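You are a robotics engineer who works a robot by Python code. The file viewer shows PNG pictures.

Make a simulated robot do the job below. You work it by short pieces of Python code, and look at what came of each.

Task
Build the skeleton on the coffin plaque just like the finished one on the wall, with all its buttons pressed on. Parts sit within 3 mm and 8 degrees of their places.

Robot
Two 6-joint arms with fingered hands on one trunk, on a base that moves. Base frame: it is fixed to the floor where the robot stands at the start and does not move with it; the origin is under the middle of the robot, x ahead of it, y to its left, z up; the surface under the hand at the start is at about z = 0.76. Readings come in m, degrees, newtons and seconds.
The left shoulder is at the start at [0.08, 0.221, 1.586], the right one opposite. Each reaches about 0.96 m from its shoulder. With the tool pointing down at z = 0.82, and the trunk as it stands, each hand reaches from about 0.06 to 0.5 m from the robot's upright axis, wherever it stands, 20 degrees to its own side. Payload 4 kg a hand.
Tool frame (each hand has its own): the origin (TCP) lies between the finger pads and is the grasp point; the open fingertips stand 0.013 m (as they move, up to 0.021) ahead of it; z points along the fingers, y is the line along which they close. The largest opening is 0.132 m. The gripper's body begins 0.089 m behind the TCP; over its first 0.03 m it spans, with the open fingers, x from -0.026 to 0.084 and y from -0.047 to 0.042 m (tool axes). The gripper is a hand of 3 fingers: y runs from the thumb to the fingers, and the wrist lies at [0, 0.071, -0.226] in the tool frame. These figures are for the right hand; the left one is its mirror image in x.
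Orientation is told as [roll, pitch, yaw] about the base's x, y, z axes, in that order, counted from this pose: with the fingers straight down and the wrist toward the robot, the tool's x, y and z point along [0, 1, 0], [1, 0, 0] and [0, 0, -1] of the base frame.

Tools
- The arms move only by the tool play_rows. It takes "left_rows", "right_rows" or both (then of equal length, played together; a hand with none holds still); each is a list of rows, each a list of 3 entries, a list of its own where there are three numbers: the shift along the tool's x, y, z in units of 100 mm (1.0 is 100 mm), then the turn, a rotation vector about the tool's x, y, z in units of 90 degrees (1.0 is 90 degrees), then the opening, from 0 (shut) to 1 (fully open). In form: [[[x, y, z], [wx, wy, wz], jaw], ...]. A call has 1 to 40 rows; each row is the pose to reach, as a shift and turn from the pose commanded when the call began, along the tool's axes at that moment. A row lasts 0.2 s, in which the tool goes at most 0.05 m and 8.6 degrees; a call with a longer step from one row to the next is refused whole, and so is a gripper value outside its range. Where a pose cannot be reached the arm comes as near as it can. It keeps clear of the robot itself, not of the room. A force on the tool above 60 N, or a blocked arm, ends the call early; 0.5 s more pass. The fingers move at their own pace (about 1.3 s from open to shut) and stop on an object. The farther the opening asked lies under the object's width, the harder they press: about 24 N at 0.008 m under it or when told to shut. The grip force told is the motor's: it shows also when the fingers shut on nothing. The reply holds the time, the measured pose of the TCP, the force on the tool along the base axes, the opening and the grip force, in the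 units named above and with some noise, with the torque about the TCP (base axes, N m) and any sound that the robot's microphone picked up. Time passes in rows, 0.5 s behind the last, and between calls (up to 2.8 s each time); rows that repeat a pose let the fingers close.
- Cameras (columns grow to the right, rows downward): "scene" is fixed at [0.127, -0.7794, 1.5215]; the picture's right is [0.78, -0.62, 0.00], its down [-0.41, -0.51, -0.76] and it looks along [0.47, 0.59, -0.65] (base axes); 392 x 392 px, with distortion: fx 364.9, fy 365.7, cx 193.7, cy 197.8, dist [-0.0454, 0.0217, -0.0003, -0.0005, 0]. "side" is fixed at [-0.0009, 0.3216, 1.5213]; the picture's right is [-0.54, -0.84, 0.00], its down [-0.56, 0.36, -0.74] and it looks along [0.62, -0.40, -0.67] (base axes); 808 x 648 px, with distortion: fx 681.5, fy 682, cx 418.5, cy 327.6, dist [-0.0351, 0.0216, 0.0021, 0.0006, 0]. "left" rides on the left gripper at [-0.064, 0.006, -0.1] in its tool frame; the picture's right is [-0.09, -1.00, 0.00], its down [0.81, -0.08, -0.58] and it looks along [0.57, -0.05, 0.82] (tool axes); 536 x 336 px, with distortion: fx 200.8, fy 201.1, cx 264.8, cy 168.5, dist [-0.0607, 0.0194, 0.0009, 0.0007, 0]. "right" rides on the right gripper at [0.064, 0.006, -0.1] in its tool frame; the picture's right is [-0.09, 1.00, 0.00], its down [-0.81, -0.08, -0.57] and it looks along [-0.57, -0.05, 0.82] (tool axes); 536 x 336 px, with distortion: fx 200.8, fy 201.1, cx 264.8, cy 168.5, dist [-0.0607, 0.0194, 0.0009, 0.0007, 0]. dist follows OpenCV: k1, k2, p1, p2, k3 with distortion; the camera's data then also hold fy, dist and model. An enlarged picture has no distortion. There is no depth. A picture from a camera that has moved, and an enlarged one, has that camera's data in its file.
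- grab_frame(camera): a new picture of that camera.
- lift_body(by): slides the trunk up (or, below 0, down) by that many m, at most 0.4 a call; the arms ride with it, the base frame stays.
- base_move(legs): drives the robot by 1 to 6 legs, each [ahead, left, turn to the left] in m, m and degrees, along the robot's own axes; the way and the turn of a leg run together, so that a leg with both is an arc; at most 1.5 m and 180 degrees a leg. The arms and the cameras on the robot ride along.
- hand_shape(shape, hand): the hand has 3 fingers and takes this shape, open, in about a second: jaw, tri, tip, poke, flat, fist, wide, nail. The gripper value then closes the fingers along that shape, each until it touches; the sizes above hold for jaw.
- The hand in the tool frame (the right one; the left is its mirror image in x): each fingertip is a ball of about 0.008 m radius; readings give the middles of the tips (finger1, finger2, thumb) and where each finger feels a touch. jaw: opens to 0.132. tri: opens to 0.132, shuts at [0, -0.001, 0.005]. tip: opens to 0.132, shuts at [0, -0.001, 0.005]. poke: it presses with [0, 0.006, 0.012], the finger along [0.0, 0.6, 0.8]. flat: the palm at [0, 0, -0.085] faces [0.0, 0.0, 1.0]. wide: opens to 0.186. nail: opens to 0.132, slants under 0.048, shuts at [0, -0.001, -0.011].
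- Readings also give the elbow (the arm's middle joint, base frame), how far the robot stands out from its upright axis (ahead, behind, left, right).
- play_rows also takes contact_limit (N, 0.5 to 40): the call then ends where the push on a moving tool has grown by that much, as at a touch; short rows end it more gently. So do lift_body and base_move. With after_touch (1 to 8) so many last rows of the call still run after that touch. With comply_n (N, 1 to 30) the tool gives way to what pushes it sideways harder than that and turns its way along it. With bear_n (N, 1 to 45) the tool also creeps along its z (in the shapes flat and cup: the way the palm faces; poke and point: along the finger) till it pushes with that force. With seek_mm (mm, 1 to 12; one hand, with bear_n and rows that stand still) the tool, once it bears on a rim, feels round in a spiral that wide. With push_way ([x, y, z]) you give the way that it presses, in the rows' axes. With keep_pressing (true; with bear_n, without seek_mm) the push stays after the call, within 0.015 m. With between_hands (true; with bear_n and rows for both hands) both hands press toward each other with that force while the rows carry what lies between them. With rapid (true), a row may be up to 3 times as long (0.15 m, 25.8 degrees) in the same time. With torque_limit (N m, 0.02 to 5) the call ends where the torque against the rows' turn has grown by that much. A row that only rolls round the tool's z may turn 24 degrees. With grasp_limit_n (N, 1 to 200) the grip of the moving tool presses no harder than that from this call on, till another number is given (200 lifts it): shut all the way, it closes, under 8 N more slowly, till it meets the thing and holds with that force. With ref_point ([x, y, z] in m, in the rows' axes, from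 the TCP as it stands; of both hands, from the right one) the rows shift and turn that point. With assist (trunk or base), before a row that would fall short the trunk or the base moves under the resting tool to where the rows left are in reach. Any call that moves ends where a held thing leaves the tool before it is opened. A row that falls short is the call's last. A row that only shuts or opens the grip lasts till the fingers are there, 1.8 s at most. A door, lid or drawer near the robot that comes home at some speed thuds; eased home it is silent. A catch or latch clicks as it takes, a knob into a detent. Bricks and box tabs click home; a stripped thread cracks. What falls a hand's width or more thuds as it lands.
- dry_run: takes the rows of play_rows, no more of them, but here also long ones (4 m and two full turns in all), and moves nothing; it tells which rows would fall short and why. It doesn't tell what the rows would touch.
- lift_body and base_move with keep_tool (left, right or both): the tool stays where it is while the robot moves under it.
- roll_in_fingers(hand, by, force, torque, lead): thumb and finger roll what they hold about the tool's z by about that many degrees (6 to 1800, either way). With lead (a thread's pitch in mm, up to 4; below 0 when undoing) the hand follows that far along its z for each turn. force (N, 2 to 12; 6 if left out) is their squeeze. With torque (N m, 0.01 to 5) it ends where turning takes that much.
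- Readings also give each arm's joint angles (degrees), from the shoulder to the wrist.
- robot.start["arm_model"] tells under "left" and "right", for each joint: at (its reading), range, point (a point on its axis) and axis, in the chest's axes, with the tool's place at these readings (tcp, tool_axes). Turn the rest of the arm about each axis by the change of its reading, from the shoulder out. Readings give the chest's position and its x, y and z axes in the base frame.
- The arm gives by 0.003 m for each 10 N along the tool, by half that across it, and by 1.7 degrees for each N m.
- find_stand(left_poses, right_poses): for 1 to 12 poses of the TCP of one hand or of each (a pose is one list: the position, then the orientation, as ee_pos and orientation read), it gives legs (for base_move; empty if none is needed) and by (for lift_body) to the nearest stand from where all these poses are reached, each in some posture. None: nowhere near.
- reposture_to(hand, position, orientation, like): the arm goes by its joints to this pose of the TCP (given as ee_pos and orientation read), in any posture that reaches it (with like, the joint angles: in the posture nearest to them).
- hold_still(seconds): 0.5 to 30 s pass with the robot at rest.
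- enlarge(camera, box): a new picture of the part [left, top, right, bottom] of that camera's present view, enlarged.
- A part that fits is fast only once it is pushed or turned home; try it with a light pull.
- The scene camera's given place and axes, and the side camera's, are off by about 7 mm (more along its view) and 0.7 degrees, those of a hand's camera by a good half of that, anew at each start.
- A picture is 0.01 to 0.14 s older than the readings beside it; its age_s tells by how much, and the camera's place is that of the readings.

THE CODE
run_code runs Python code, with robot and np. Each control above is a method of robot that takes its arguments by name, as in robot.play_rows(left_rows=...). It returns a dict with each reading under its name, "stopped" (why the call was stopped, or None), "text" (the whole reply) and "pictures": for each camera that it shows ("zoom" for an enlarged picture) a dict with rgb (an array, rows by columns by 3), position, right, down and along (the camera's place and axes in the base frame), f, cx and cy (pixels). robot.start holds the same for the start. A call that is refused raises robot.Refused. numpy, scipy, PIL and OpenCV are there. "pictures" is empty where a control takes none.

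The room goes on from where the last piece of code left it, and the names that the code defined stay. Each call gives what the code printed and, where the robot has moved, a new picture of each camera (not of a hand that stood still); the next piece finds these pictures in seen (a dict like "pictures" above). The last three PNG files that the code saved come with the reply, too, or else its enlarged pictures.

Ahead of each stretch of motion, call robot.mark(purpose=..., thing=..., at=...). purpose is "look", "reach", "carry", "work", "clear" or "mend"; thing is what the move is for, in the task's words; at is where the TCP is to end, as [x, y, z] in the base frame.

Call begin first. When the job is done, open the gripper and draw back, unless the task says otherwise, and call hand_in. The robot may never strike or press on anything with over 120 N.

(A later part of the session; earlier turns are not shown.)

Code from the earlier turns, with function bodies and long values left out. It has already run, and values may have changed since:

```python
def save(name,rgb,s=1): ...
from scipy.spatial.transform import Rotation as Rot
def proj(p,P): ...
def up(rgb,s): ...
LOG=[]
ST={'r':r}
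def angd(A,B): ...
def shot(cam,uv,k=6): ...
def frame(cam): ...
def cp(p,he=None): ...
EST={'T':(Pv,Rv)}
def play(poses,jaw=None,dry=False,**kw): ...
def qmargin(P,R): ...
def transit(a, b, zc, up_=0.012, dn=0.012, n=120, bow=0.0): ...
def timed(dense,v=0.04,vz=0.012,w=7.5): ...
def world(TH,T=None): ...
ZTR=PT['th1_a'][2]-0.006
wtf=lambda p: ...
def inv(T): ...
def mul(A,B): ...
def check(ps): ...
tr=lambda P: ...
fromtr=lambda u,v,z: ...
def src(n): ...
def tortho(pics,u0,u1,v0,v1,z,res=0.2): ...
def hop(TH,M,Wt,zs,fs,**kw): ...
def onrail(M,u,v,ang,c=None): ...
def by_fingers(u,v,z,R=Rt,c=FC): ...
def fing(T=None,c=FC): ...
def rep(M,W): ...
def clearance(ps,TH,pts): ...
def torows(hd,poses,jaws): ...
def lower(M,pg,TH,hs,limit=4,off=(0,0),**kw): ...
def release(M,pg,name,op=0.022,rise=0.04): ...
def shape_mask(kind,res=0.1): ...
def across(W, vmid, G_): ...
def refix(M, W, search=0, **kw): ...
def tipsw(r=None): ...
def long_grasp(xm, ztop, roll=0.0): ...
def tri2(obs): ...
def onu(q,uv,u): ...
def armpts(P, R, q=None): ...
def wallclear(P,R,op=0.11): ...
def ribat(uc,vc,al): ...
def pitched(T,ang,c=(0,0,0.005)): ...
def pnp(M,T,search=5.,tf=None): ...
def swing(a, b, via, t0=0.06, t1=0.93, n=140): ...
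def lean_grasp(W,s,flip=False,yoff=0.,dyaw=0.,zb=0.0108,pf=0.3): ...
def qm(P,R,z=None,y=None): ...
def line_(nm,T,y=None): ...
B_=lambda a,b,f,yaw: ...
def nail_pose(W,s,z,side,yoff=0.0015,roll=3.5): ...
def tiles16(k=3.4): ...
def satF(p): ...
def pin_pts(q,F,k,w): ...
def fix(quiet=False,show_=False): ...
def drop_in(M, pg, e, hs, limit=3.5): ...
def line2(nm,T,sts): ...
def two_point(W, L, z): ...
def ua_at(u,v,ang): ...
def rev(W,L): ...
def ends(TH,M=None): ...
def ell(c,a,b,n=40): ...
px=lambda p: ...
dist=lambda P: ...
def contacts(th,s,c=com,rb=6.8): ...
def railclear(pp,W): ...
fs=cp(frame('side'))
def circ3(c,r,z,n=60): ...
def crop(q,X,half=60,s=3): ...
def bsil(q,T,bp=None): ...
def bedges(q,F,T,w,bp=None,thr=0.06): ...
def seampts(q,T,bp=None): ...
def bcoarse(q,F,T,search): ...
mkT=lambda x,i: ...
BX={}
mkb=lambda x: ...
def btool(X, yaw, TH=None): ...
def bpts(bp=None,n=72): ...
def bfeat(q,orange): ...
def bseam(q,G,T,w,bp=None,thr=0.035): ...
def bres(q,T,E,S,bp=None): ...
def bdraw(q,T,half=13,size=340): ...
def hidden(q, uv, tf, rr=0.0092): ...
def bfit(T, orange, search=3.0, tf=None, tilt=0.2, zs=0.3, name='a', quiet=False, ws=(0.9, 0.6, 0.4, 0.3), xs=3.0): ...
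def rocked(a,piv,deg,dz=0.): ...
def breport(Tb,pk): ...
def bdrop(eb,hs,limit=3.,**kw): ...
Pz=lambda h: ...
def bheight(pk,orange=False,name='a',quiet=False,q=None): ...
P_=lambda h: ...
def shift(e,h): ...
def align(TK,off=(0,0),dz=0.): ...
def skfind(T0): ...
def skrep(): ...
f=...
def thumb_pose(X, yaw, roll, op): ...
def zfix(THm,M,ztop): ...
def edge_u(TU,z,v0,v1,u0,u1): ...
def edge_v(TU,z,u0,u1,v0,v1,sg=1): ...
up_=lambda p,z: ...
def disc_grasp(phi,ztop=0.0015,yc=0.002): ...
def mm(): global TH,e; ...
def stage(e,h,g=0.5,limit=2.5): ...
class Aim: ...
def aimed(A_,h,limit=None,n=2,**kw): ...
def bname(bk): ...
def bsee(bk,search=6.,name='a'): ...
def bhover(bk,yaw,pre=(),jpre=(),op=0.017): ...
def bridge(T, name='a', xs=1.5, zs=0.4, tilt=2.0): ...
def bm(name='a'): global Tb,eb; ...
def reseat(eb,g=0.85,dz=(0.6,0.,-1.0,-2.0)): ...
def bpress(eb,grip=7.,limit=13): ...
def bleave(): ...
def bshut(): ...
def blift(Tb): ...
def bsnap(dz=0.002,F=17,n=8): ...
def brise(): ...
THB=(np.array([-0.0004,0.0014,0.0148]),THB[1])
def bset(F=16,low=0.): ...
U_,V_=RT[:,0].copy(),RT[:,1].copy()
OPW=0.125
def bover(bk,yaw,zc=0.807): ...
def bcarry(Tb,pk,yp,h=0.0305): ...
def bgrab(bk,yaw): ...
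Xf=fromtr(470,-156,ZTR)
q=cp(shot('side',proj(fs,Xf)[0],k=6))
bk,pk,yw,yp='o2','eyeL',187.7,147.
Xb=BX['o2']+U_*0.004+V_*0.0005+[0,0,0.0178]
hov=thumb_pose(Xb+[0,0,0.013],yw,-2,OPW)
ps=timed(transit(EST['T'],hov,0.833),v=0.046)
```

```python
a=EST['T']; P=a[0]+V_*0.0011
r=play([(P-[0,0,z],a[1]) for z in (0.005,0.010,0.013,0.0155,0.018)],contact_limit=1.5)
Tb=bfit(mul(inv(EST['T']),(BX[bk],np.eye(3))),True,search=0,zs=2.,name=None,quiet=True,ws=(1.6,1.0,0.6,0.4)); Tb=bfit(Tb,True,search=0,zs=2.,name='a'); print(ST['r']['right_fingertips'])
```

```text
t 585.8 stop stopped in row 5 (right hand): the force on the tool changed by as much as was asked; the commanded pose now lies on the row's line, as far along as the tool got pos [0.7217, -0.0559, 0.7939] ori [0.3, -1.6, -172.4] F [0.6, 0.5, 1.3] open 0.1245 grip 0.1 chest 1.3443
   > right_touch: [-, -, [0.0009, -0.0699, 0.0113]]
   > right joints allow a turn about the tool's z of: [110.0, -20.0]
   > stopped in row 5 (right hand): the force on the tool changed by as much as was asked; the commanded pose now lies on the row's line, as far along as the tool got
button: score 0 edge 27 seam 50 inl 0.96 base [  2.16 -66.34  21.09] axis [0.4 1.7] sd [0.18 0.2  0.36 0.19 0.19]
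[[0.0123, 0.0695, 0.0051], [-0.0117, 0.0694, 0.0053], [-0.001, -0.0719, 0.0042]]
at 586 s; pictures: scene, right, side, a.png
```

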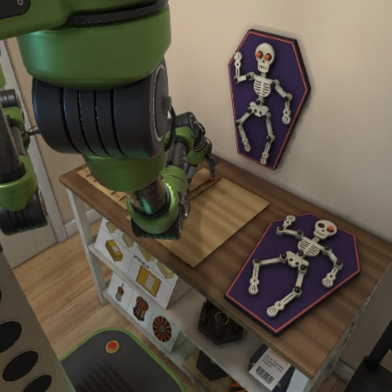

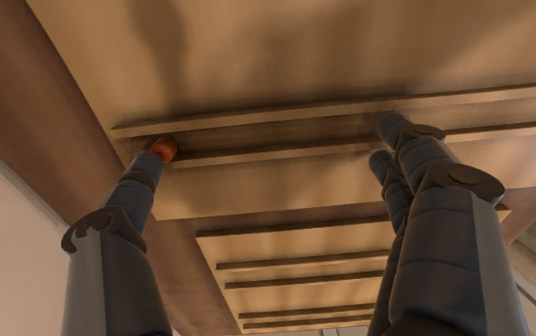

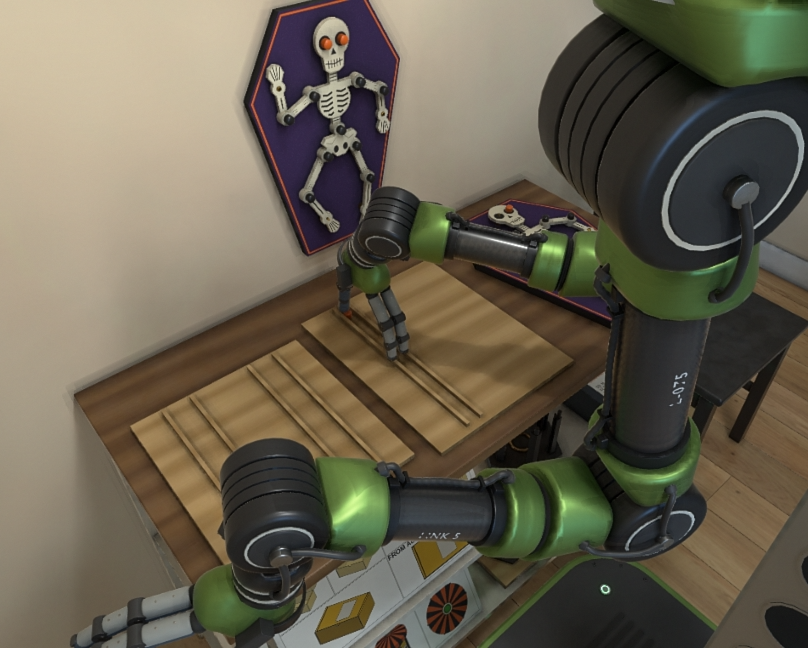

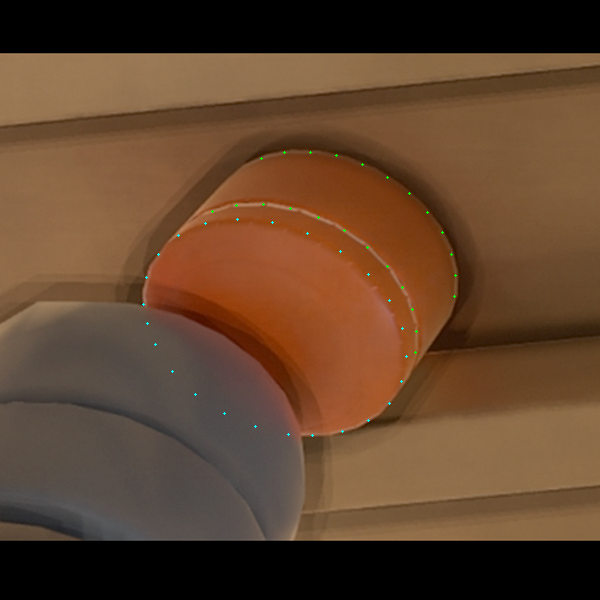

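```python
d=BX[bk]-world(Tb)[0]; EST['T']=(EST['T'][0]+d,EST['T'][1]); Tb0=Tb
def slide(L,dv,step=12.,F=2.5):
    global Tb
    a=EST['T']; n=int(np.ceil(L/step+1.2)); wt=np.ones(n); wt[0]=.4; wt[-1]=.35; s=np.cumsum(wt)/wt.sum()
    play([(a[0]-U_*L/1000*x+V_*dv/1000*min(1,x*L/min(L,40)),a[1]) for x in s],bear_n=F)
    T1=bfit(Tb,True,search=0,zs=2.,name=None,quiet=True,ws=(2.,1.4,1.0,0.6)); Tb=bfit(T1,True,search=0,zs=2.,tilt=2,name='a'); print('slip',np.round((Tb[0]-Tb0[0])*1000,2),'at',np.round(tr(world(Tb)[0]),1))
robot.mark(purpose='work',thing='orange button',at=(EST['T'][0]-U_*0.3075-V_*0.003).tolist())
slide(40,-2.8,step=10)
def chan(name='b',half=35):
    u,v=tr(world(Tb)[0]); pics=[wtf(shot('right',proj(wtf(frame('right')),world(Tb)[0])[0],k=3))]; save(name,tortho(pics,round(u-half),round(u+half),-185,-130,ZTR+0.008,res=0.12))
chan()
```

```text
t 587.5 stop None pos [0.6812, -0.0659, 0.7919] ori [0.3, -1.5, -172.5] F [0.3, -0.2, 1.7] open 0.1236 grip 0.0 chest 1.3443
   > right_touch: [-, -, [0.0012, -0.0688, 0.0107]]
   > right joints allow a turn about the tool's z of: [90.0, -20.0]
button: score 0 edge 28 seam 45 inl 0.96 base [  2.08 -66.06  20.72] axis [0.7 2.3] sd [0.19 0.23 0.4  0.74 0.66]
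slip [-0.08  0.28 -0.38] at [ 729.4 -158.4]
at 587 s; pictures: scene, right, side, a.png, b.png
```

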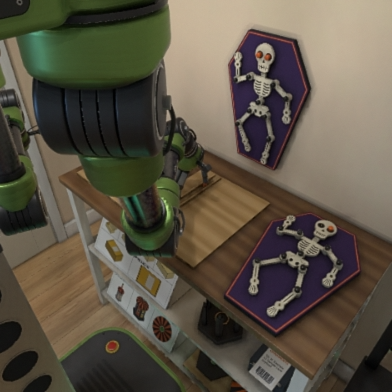

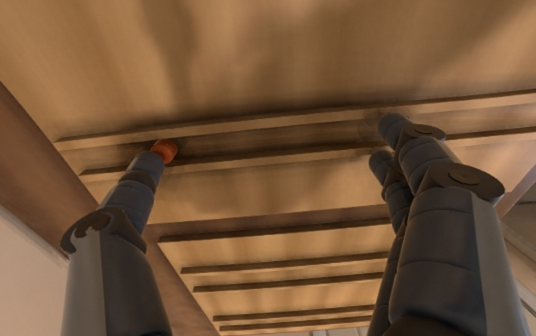

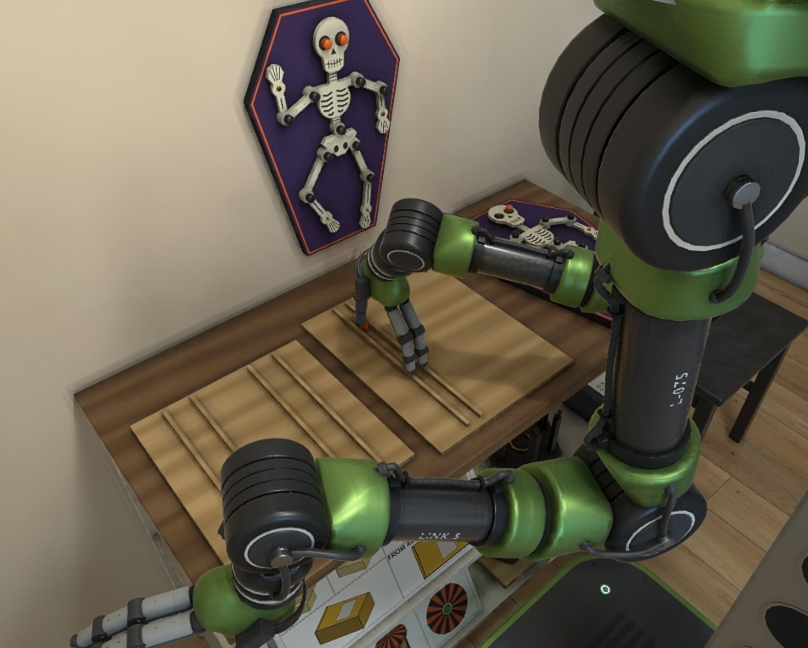

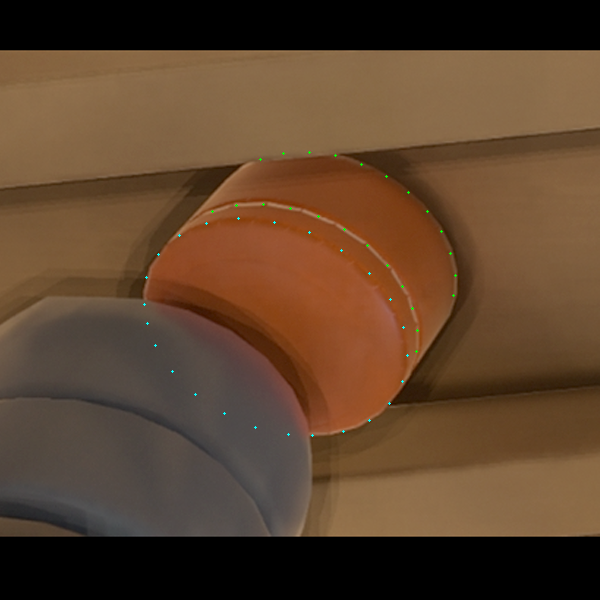

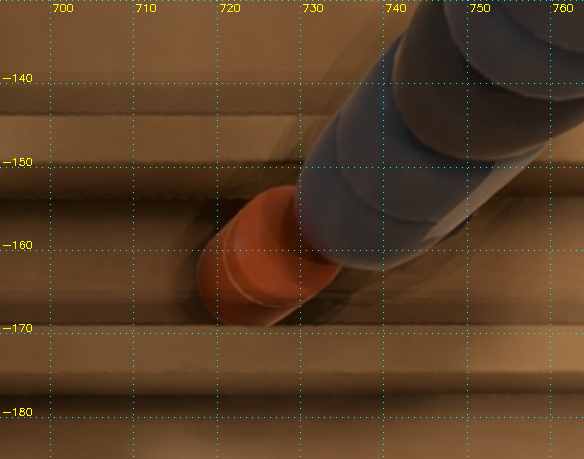

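```python
d=np.r_[0,0,BX[bk][2]-world(Tb)[0][2]]+V_*0.0022; EST['T']=(EST['T'][0]+d,EST['T'][1])
a=EST['T']; check([(a[0]-U_*x,a[1]) for x in np.linspace(0.02,0.268,12)])
slide(246,0,step=16)
d=np.r_[0,0,BX[bk][2]-world(Tb)[0][2]]; EST['T']=(EST['T'][0]+d,EST['T'][1]); chan(half=40)
```

```text
rows 12 margin 25.1 end 25.1 max tilt 1.5 | every row is in reach
t 591.6 stop None pos [0.4364, -0.0996, 0.7942] ori [0.3, -2.0, -172.5] F [0.2, -0.5, 1.0] open 0.1248 grip 0.0 chest 1.3442
   > right_touch: [-, -, [0.0014, -0.0702, 0.0122]]
   > right joints allow a turn about the tool's z of: [40.0, -50.0]
button: score 0 edge 35 seam 39 inl 0.93 base [  2.41 -66.75  21.16] axis [0.7 3.1] sd [0.21 0.24 0.43 0.81 0.74]
slip [ 0.26 -0.41  0.07] at [ 485.1 -159.8]
at 592 s; pictures: scene, right, side, a.png, b.png
```

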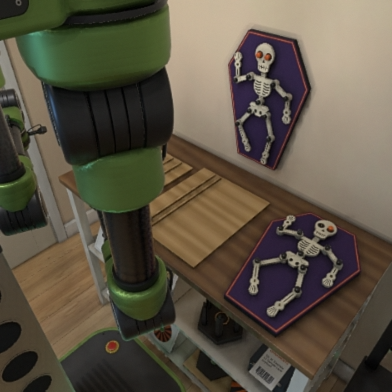

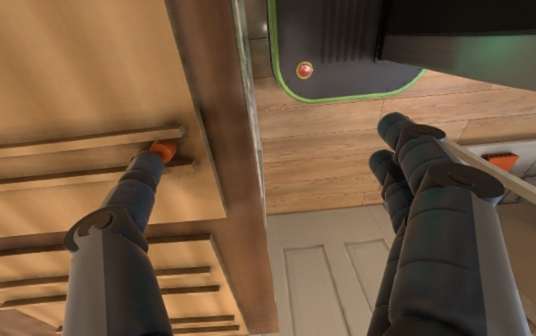

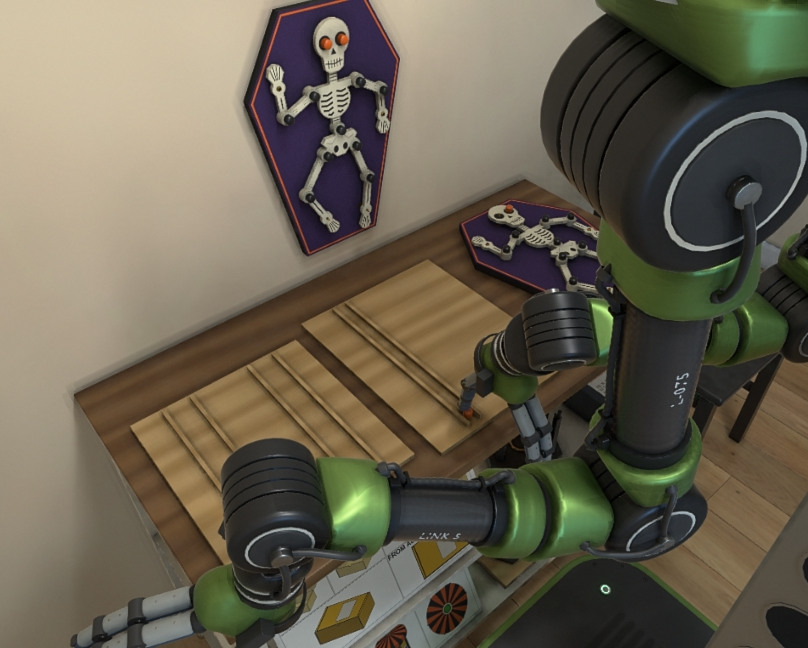

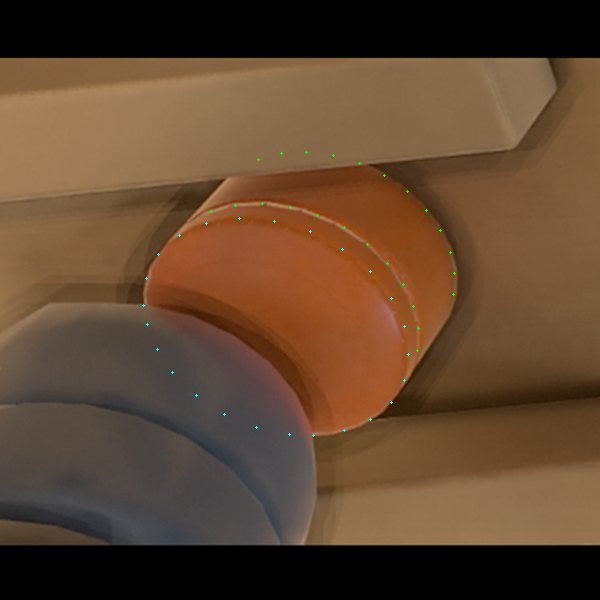

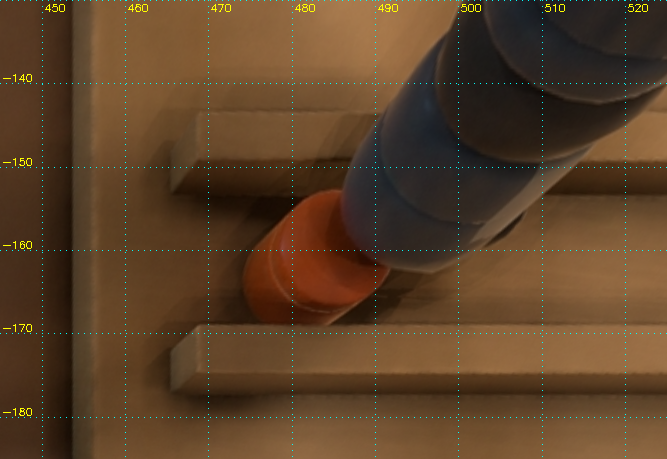

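```python
slide(20.5,0.5,step=7)
d=np.r_[0,0,BX[bk][2]-world(Tb)[0][2]]; EST['T']=(EST['T'][0]+d,EST['T'][1]); chan(half=30)
```

```text
t 593.1 stop None pos [0.4163, -0.102, 0.794] ori [0.3, -1.9, -172.4] F [0.4, -0.9, 1.3] open 0.1242 grip 0.1 chest 1.3442
   > right_touch: [-, -, [0.0004, -0.0702, 0.0109]]
   > right joints allow a turn about the tool's z of: [40.0, -50.0]
button: score 0 edge 33 seam 41 inl 0.97 base [  2.44 -67.35  20.71] axis [0.9 3.6] sd [0.21 0.23 0.42 0.6  1.03]
slip [ 0.29 -1.01 -0.38] at [ 465.6 -159.4]
at 593 s; pictures: scene, right, side, a.png, b.png
```

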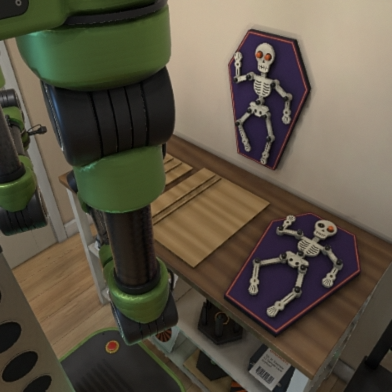

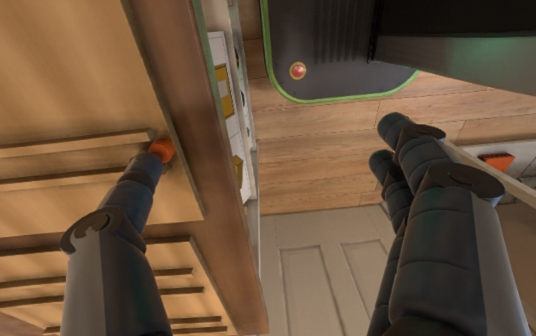

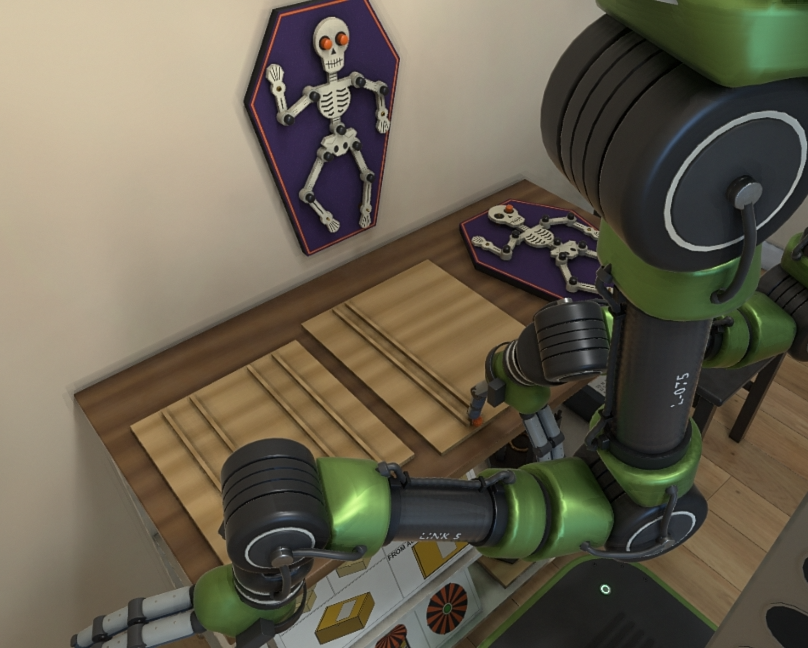

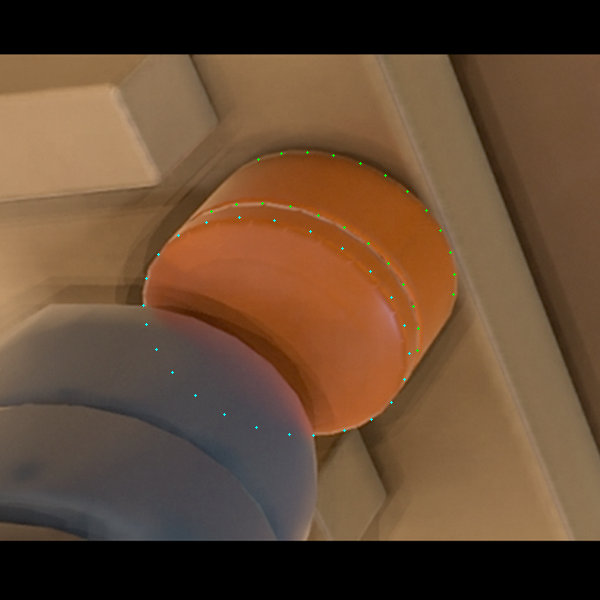

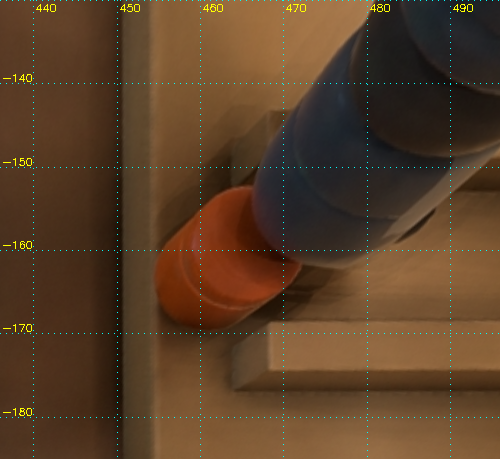

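```python
BX[bk]=np.r_[world(Tb)[0][:2],BX[bk][2]]
THB0=THB; THB=(np.array([0.0,0.0009,0.0140]),Rot.from_rotvec([np.radians(-0.4),0,0]).as_matrix()@THB0[1]); print(np.degrees(THB[1][:2,2]))
def bover(bk,yaw,zc=0.808):
    G=btool(BX[bk],yaw); hov=(G[0]+[0,0,0.018],G[1]); a=EST['T']
    ps=timed(transit(a,hov,zc),v=0.016); check(ps); robot.mark(purpose='reach',thing=bname(bk),at=G[0].tolist())
    print(np.round([p[0][2] for p in ps],4))
    play(ps,jaw=[OPW]*2+[0.017]*(len(ps)-2),grasp_limit_n=200); return bsee(bk)
Tb=bover(bk,yw); chan(half=30)
```

```text
[0.     1.4998]
rows 8 margin 23.4 end 30.3 max tilt 1.9 | every row is in reach
[0.7966 0.8071 0.808  0.808  0.808  0.808  0.8046 0.8009]
t 595.4 stop None pos [0.4838, -0.0954, 0.8017] ori [-0.1, -1.9, -172.4] F [-0.1, 0.2, 0.3] open 0.0224 grip 18.1 chest 1.3442
   > right joints allow a turn about the tool's z of: [50.0, -40.0]
button: score 0 edge 58 seam 57 inl 0.97 base [ 0.21  1.84 30.94] axis [0.2 1.5] sd [0.03 0.13 0.29 0.18 0.19]
hand is off by [ 1.34  0.39 -1.09]
at 595 s; pictures: scene, right, side, a.png, b.png
```

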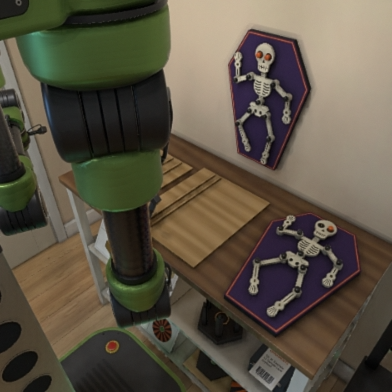

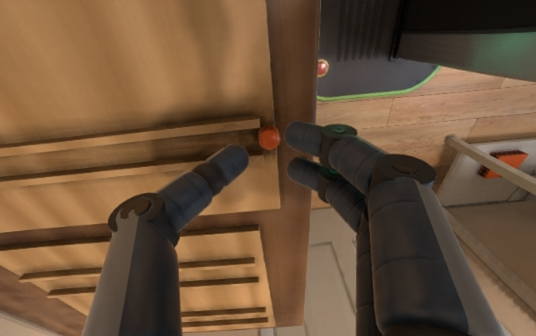

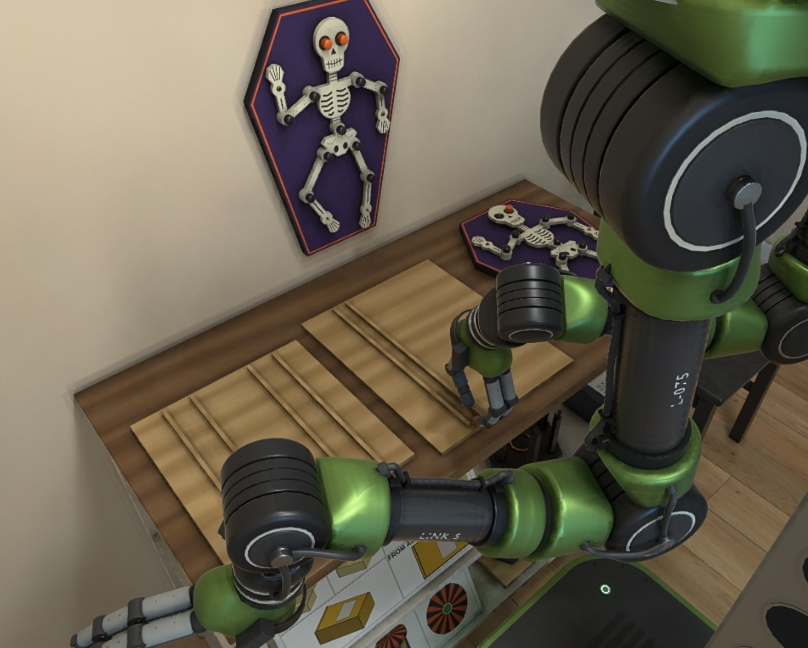

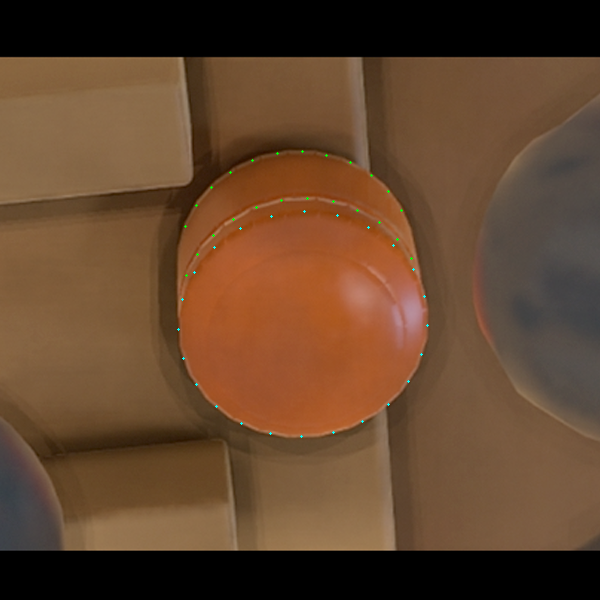

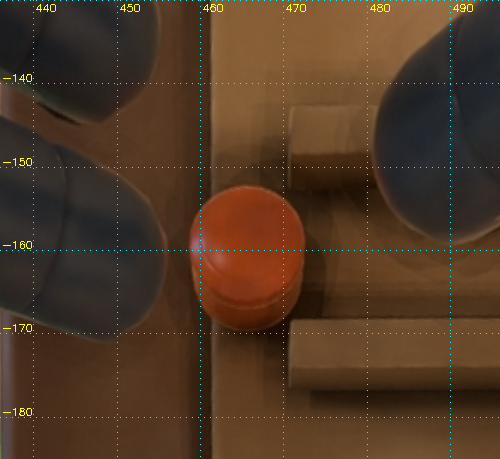

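```python
THB=(np.array([0.0005,0.0018,0.0140]),THB[1]); G=btool(BX[bk],yw); G=(G[0],EST['T'][1]); print((G[0]-EST['T'][0])*1000)
r=play([(G[0]+[0,0,z],G[1]) for z in (0.011,0.005,0.001,-0.002,-0.0045,-0.007)],jaw=[0.017,0.017,0.014,0.014,0.014,0.014],contact_limit=2.5)
Tb=bfit(THB,True,search=0,zs=2.,name=None,quiet=True,ws=(2.,1.4,1.0,0.6)); Tb=bfit(Tb,True,search=0,zs=2.,name='a'); print(ST['r']['right_fingertips'])
```

```text
[ -0.5167   0.2236 -16.9316]
t 597.3 stop stopped in row 6 (right hand): the force on the tool changed by as much as was asked; the commanded pose now lies on the row's line, as far along as the tool got pos [0.4821, -0.0952, 0.7845] ori [-0.1, -1.8, -172.4] F [-1.9, -1.0, 2.6] open 0.0147 grip 0.1 chest 1.3442
   > right_touch: [-, -, [-0.0006, -0.0174, 0.0149]]
   > right joints allow a turn about the tool's z of: [50.0, -40.0]
   > stopped in row 6 (right hand): the force on the tool changed by as much as was asked; the commanded pose now lies on the row's line, as far along as the tool got
button: score 0 edge 52 seam 53 inl 0.97 base [ 0.43  3.04 13.61] axis [0.1 1.5] sd [0.14 0.03 0.26 0.19 0.18]
[[0.0122, 0.0148, 0.0051], [-0.0115, 0.0155, 0.0049], [0.0006, -0.0174, 0.0042]]
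at 597 s; pictures: scene, right, side, a.png
```

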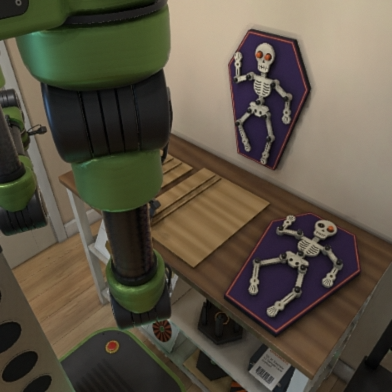

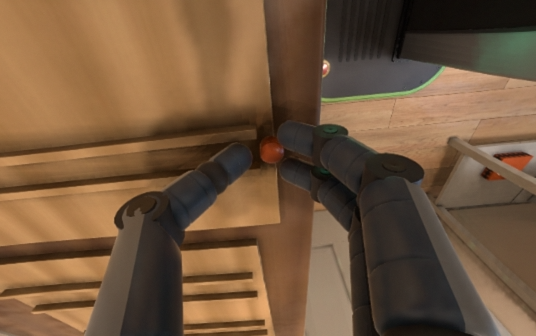

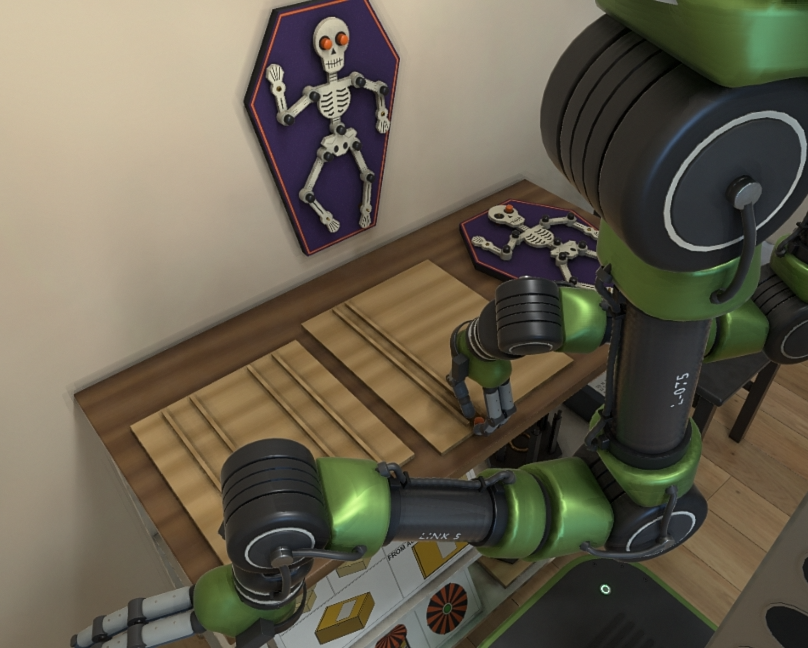

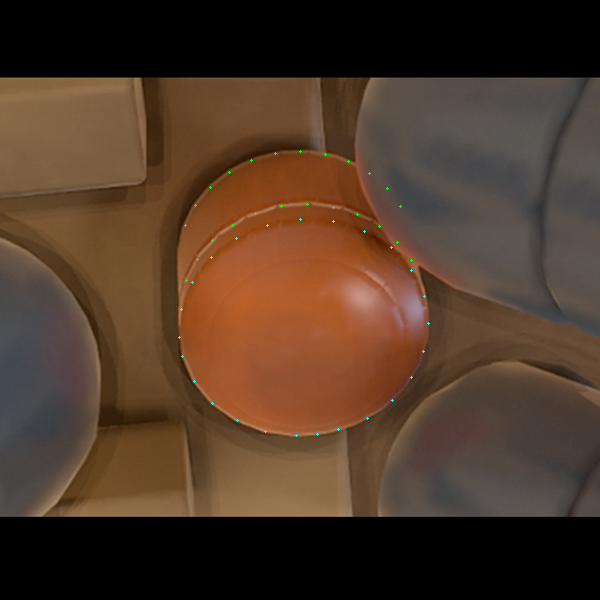

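```python
Tb1=bfit(Tb,True,search=0,zs=2.,tilt=4,name='c',ws=(2.,1.4,1.0,0.6))
if np.linalg.norm(Tb1[0]-Tb[0])<0.002 and angd(Tb1[1],Tb[1])<5: Tb=bshut()
```

```text
button: score 0 edge 56 seam 55 inl 0.89 base [ 0.36  2.99 13.64] axis [0.6 1.9] sd [0.15 0.03 0.27 0.77 0.46]
t 598.4 stop None pos [0.4826, -0.0951, 0.7844] ori [-0.1, -1.8, -172.4] F [0.5, 0.4, 2.6] open 0.0038 grip 1.1 chest 1.3442
   > left_mean force: [0.24, 0.08, 0.16]
   > right_mean force: [0.94, 0.47, 3.1]
   > right_touch: [[0.0058, 0.0057, 0.0069], [-0.0051, 0.007, 0.0074], [0.0003, -0.0081, 0.0115]]
   > right joints allow a turn about the tool's z of: [50.0, -40.0]
button: score 0 edge 22 seam 29 inl 0.98 base [-0.11  1.93 13.73] axis [1.1 2.3] sd [0.24 0.05 0.44 1.29 0.76]
balls in part [[12.2, -7.9, 8.1], [-12.0, -7.4, 8.8], [-0.2, 14.7, 8.7]]
at 598 s; pictures: scene, right, side, c.png, a.png
```

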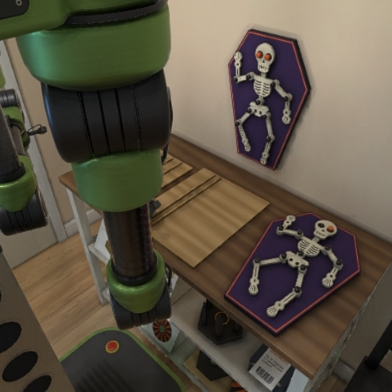

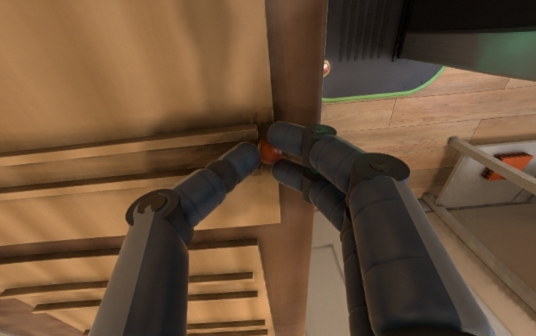

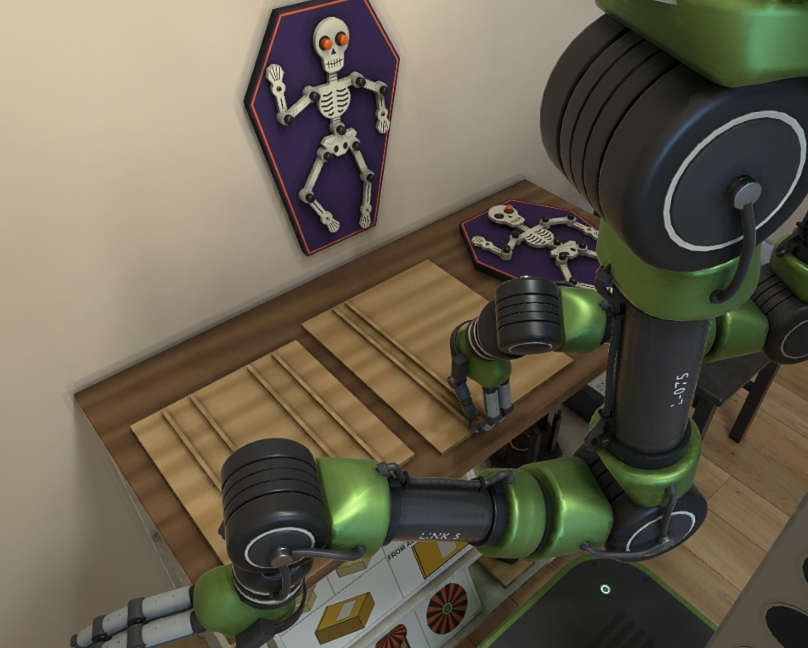

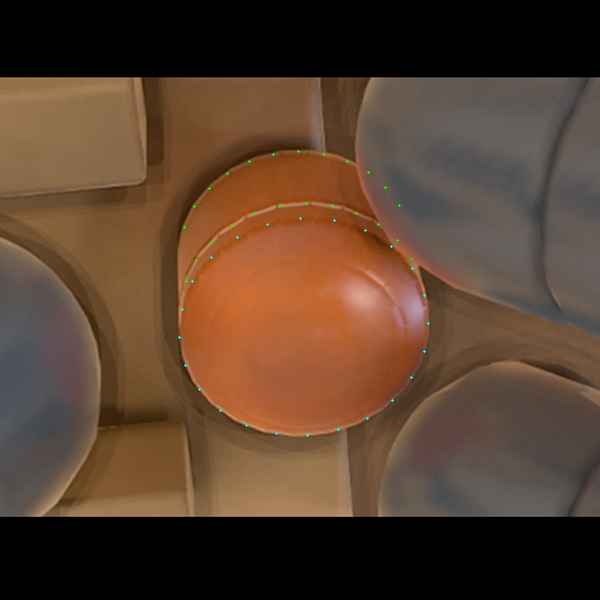

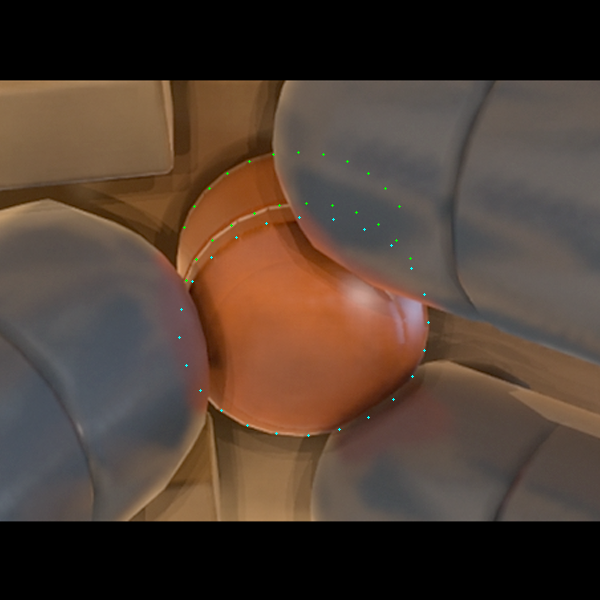

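```python
THB=THB0
Tb,ok=blift(Tb); print(ok)
if ok: Tb,eb=bcarry(Tb,pk,yp,h=0.031)
```

```text
t 599.3 stop None pos [0.4832, -0.0948, 0.7916] ori [-0.1, -1.9, -172.4] F [-0.4, 0.9, 0.7] open 0.0038 grip 1.4 chest 1.3442
   > right_touch: [[0.0058, 0.0064, 0.0074], [-0.0053, 0.0072, 0.0066], [-0.0014, -0.0037, 0.0053]]
   > right joints allow a turn about the tool's z of: [50.0, -40.0]
button: score 0 edge 20 seam 29 inl 0.94 base [-0.17  1.95 13.89] axis [1.6 2.5] sd [0.24 0.05 0.47 1.64 0.94]
balls in part [[12.1, -7.8, 8.4], [-12.0, -7.4, 8.9], [-0.2, 14.8, 8.8]]
True
rows 18 margin 26.2 end 30.8 max tilt 3.0 | every row is in reach
t 600.5 stop stopped in row 5 (right hand): the held thing left the tool; the commanded pose is now the measured one pos [0.4813, -0.0934, 0.8127] ori [-0.1, -1.9, -172.4] F [1.1, -0.3, 0.0] open 0.0001 grip 1.4 chest 1.3442
   > right joints allow a turn about the tool's z of: [40.0, -40.0]
   > stopped in row 5 (right hand): the held thing left the tool; the commanded pose is now the measured one
numpy/_core/fromnumeric.py:3860: RuntimeWarning: Mean of empty slice.
  return _methods._mean(a, axis=axis, dtype=dtype,
numpy/_core/_methods.py:144: RuntimeWarning: invalid value encountered in scalar divide
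  ret = ret.dtype.type(ret / rcount)
fix: lines [] pegs [] parts [] med nan sd [2. 2. 2.] pose [ 0.4816 -0.0924  0.8129] [  -0.06   -1.84 -172.37] vs est [-0.53  1.06  2.5 ]
code246:10: RuntimeWarning: Mean of empty slice.
  U=mk(x); print('ridge fit n',len(S[0]),'inl',round((np.abs(so.fun[:-5])<0.55).mean(),2),'base',np.round(U[0]*1000,2),'axis',np.round(np.degrees(U[1][:2,2]),1),'change',np.round(x,2))
ridge fit n 0 inl nan base [-0.17  1.95 13.89] axis [1.6 2.5] change [0. 0. 0. 0. 0.]
button base vs pin [-384.59  336.66   21.13] tilt [-0.5 -1.8]
at 600 s; pictures: scene, right, side, b.png, a.png
```

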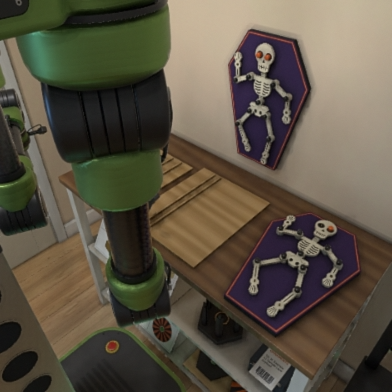

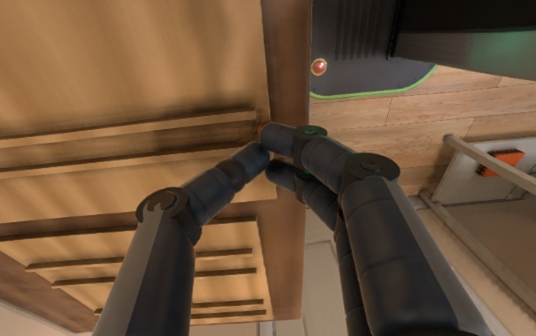

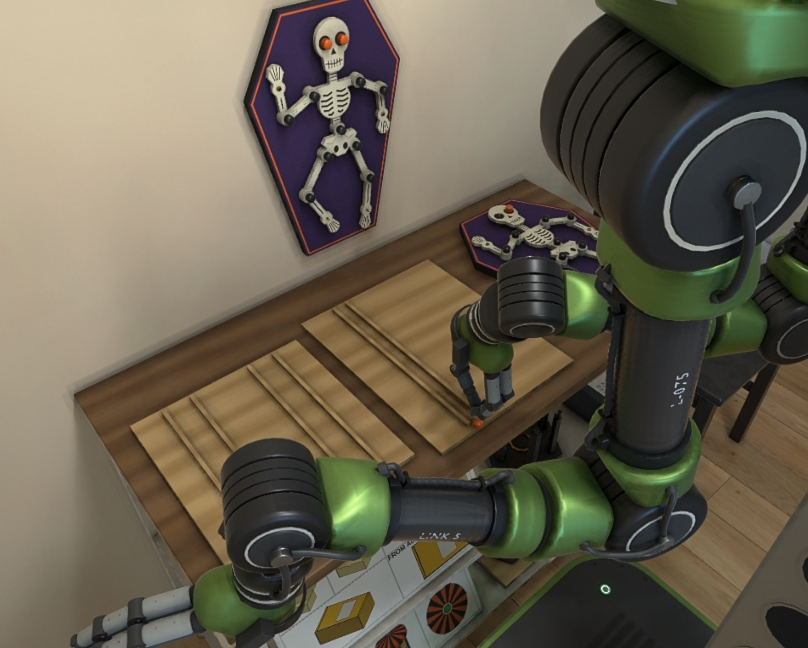

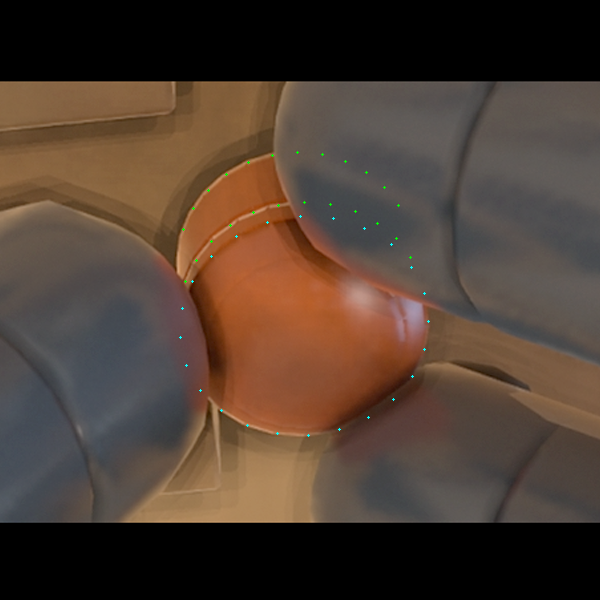

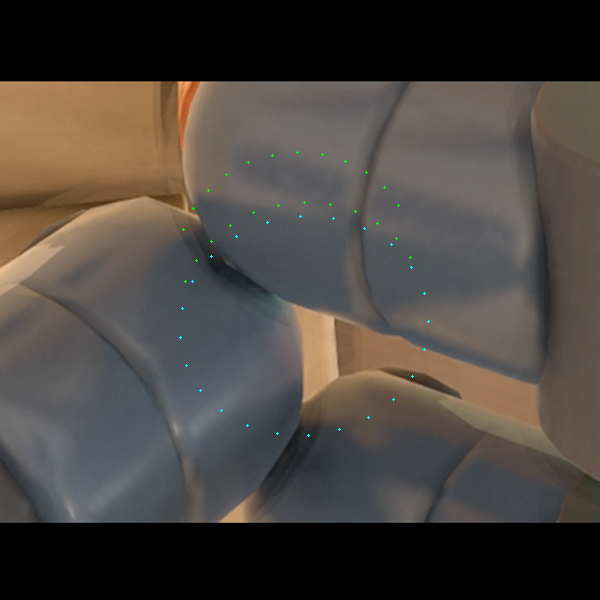

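```python
Xf=fromtr(463,-157,ZTR+0.005); q=cp(shot('side',proj(fs,Xf)[0],k=10)); save('a',q['rgb']); save('b',tortho([q],440,500,-190,-125,ZTR+0.0085,res=0.12))
fq=wtf(frame('right')); qq=wtf(shot('right',proj(fq,Xf)[0],k=5)); save('c',up(qq['rgb'],2))
print(ST['r']['text'])
for r in LOG:
    if r['t']>450 and r.get('right_touch') and r['right_opening']<0.007 and r['right_grasp_force']<3: print(r['t'],r['right_opening'],r['right_grasp_force'],r['right_fingertips'])
```

```text
t: 600.5
left_ee_pos: [0.3322, 0.3751, 0.8882]
left_orientation: [-0.2, -50.3, 73.4]
left_contact_force: [0.2, -0.9, -0.2]
left_ft_torque: [-0.02, -0.01, -0.02]
left_opening: 0.132
left_grasp_force: 0.1
left_shape: jaw
left_fingertips: [[-0.0124, 0.0742, 0.005], [0.012, 0.0746, 0.0055], [-0.0001, -0.0749, 0.0041]]
left_joint angles: [65.2, -15.5, 0.0, 131.2, 0.2, -105.4, 0.0]
left_elbow: [0.1996, -0.0596, 0.9736]
right_ee_pos: [0.4813, -0.0934, 0.8127]
right_orientation: [-0.1, -1.9, -172.4]
right_contact_force: [1.1, -0.3, 0.0]
right_ft_torque: [0.05, 0.05, 0.03]
right_opening: 0.0001
right_grasp_force: 1.4
right_shape: jaw
right_fingertips: [[0.011, 0.0054, 0.0054], [-0.0119, 0.0064, 0.0053], [-0.0006, -0.0063, 0.0039]]
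right_joint angles: [-59.5, -2.4, 0.0, 110.8, -32.4, -87.4, -124.5]
right_elbow: [0.29, -0.4143, 0.9679]
right joints allow a turn about the tool's z of: [40.0, -40.0]
trunk travel left (down, up): [-0.598, 0.242]
robot x, y, heading: [0.1721, -0.2301, 8.2]
stands out: [0.381, 0.29, 0.639, 0.318]
chest position: [0.1729, -0.2268, 1.3442]
chest axes: [[0.9898, 0.1423, -0.0009], [-0.1423, 0.9898, -0.0008], [0.0008, 0.0009, 1.0]]
stopped in row 5 (right hand): the held thing left the tool; the commanded pose is now the measured one
452.4 0.0013 1.5 [[0.0112, 0.0099, 0.0071], [-0.0123, 0.0085, 0.0056], [0.0002, -0.0114, 0.0038]]
453.3 0.0014 1.4 [[0.0112, 0.0099, 0.0071], [-0.0124, 0.0083, 0.0054], [0.0, -0.0096, 0.0038]]
458.8 0.0043 1.2 [[0.0125, 0.0088, 0.0056], [-0.0123, 0.0117, 0.0051], [0.0002, -0.0111, 0.0038]]
459.6 0.0046 1.6 [[0.0125, 0.0088, 0.0056], [-0.0123, 0.0117, 0.0051], [0.0002, -0.0111, 0.0038]]
462.8 0.0046 1.5 [[0.0125, 0.0088, 0.0056], [-0.0123, 0.0117, 0.0051], [0.0002, -0.0111, 0.0038]]
463.9 0.0042 1.4 [[0.0126, 0.0082, 0.0048], [-0.0128, 0.0099, 0.0041], [0.0001, -0.0092, 0.0036]]
474.3 0.0002 1.9 [[0.0121, 0.0106, 0.0065], [-0.0115, 0.0091, 0.0061], [-0.0002, -0.0093, 0.0052]]
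475.2 0.0005 1.6 [[0.0121, 0.01, 0.0048], [-0.0115, 0.0091, 0.0061], [-0.0002, -0.0093, 0.0052]]
478.6 0.0005 2.1 [[0.0121, 0.01, 0.0048], [-0.0115, 0.0091, 0.0061], [-0.0002, -0.0093, 0.0052]]
479.7 0.0005 1.7 [[0.0121, 0.01, 0.0048], [-0.0121, 0.0102, 0.0049], [-0.0002, -0.0093, 0.0052]]
490.6 0.005 1.3 [[0.0115, 0.0107, 0.0045], [-0.0122, 0.0093, 0.0067], [0.0, -0.0114, 0.0044]]
491.4 0.005 1.3 [[0.0115, 0.0107, 0.0045], [-0.012, 0.009, 0.0047], [0.0, -0.0114, 0.0044]]
494.9 0.0049 1.5 [[0.0115, 0.0107, 0.0045], [-0.012, 0.009, 0.0047], [0.0, -0.0114, 0.0044]]
496.0 0.0049 1.6 [[0.0115, 0.0107, 0.0045], [-0.012, 0.009, 0.0047], [0.0, -0.0114, 0.0044]]
497.0 0.0049 1.0 [[0.0115, 0.0107, 0.0045], [-0.012, 0.009, 0.0047], [-0.0006, -0.0107, 0.0043]]
508.0 0.004 1.2 [[0.0119, 0.0093, 0.0047], [-0.0115, 0.009, 0.0044], [-0.0005, -0.0123, 0.0039]]
508.9 0.0042 2.0 [[0.0119, 0.0093, 0.0047], [-0.0115, 0.009, 0.0044], [-0.0005, -0.0123, 0.0039]]
512.5 0.0039 1.7 [[0.0119, 0.0093, 0.0047], [-0.0115, 0.009, 0.0044], [-0.0005, -0.0123, 0.0039]]
513.7 0.0039 1.4 [[0.0119, 0.0093, 0.0047], [-0.0115, 0.009, 0.0044], [-0.0005, -0.0123, 0.0039]]
514.0 0.0039 1.1 [[0.0119, 0.0093, 0.0047], [-0.0115, 0.009, 0.0044], [-0.0005, -0.0123, 0.0039]]
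525.2 0.0043 1.8 [[0.0122, 0.0084, 0.0054], [-0.0123, 0.0118, 0.0051], [0.0004, -0.012, 0.0039]]
526.2 0.0042 1.3 [[0.0122, 0.0084, 0.0054], [-0.0123, 0.0118, 0.0051], [0.0004, -0.012, 0.0039]]
529.8 0.0042 1.3 [[0.0122, 0.0084, 0.0054], [-0.0123, 0.0118, 0.0051], [0.0004, -0.012, 0.0039]]
530.9 0.0042 1.7 [[0.0122, 0.0084, 0.0054], [-0.0123, 0.0118, 0.0051], [0.0004, -0.012, 0.0039]]
531.9 0.0042 1.2 [[0.0122, 0.0084, 0.0054], [-0.0123, 0.0118, 0.0051], [0.0004, -0.012, 0.0039]]
550.3 0.0028 1.8 [[0.012, 0.0117, 0.0066], [-0.0123, 0.0104, 0.0048], [0.0003, -0.0099, 0.0043]]
551.2 0.0034 1.4 [[0.0116, 0.0109, 0.0044], [-0.0123, 0.0104, 0.0048], [0.0003, -0.0099, 0.0043]]
554.7 0.0034 1.5 [[0.0116, 0.0109, 0.0044], [-0.0123, 0.0104, 0.0048], [0.0003, -0.0099, 0.0043]]
555.7 0.0034 1.9 [[0.0116, 0.0109, 0.0044], [-0.0123, 0.0104, 0.0048], [0.0003, -0.0099, 0.0043]]
556.8 0.0034 1.8 [[0.0116, 0.0109, 0.0044], [-0.0123, 0.0104, 0.0048], [0.0003, -0.0099, 0.0043]]
568.8 0.0046 1.4 [[0.0123, 0.0113, 0.0062], [-0.0121, 0.0089, 0.0046], [0.0005, -0.0111, 0.0033]]
569.7 0.0045 2.0 [[0.0123, 0.0113, 0.0062], [-0.0121, 0.0089, 0.0046], [0.0005, -0.0111, 0.0033]]
570.7 0.0045 1.6 [[0.0123, 0.0113, 0.0062], [-0.0121, 0.0089, 0.0046], [0.0005, -0.0111, 0.0033]]
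574.0 0.0045 1.9 [[0.0123, 0.0113, 0.0062], [-0.0121, 0.0089, 0.0046], [0.0005, -0.0111, 0.0033]]
575.0 0.0045 1.4 [[0.0123, 0.0113, 0.0062], [-0.0121, 0.0089, 0.0046], [0.0005, -0.0111, 0.0033]]
576.0 0.0045 1.5 [[0.0123, 0.0113, 0.0062], [-0.0121, 0.0089, 0.0046], [0.0005, -0.0111, 0.0033]]
576.8 0.0045 1.9 [[0.0123, 0.0113, 0.0062], [-0.0121, 0.0089, 0.0046], [0.0005, -0.0111, 0.0033]]
598.4 0.0038 1.1 [[0.0122, 0.0101, 0.0062], [-0.0119, 0.0097, 0.005], [-0.0001, -0.0124, 0.0045]]
599.3 0.0038 1.4 [[0.0122, 0.0101, 0.0062], [-0.0119, 0.0097, 0.005], [-0.0001, -0.0124, 0.0045]]
at 600 s; pictures: a.png, b.png, c.png
```

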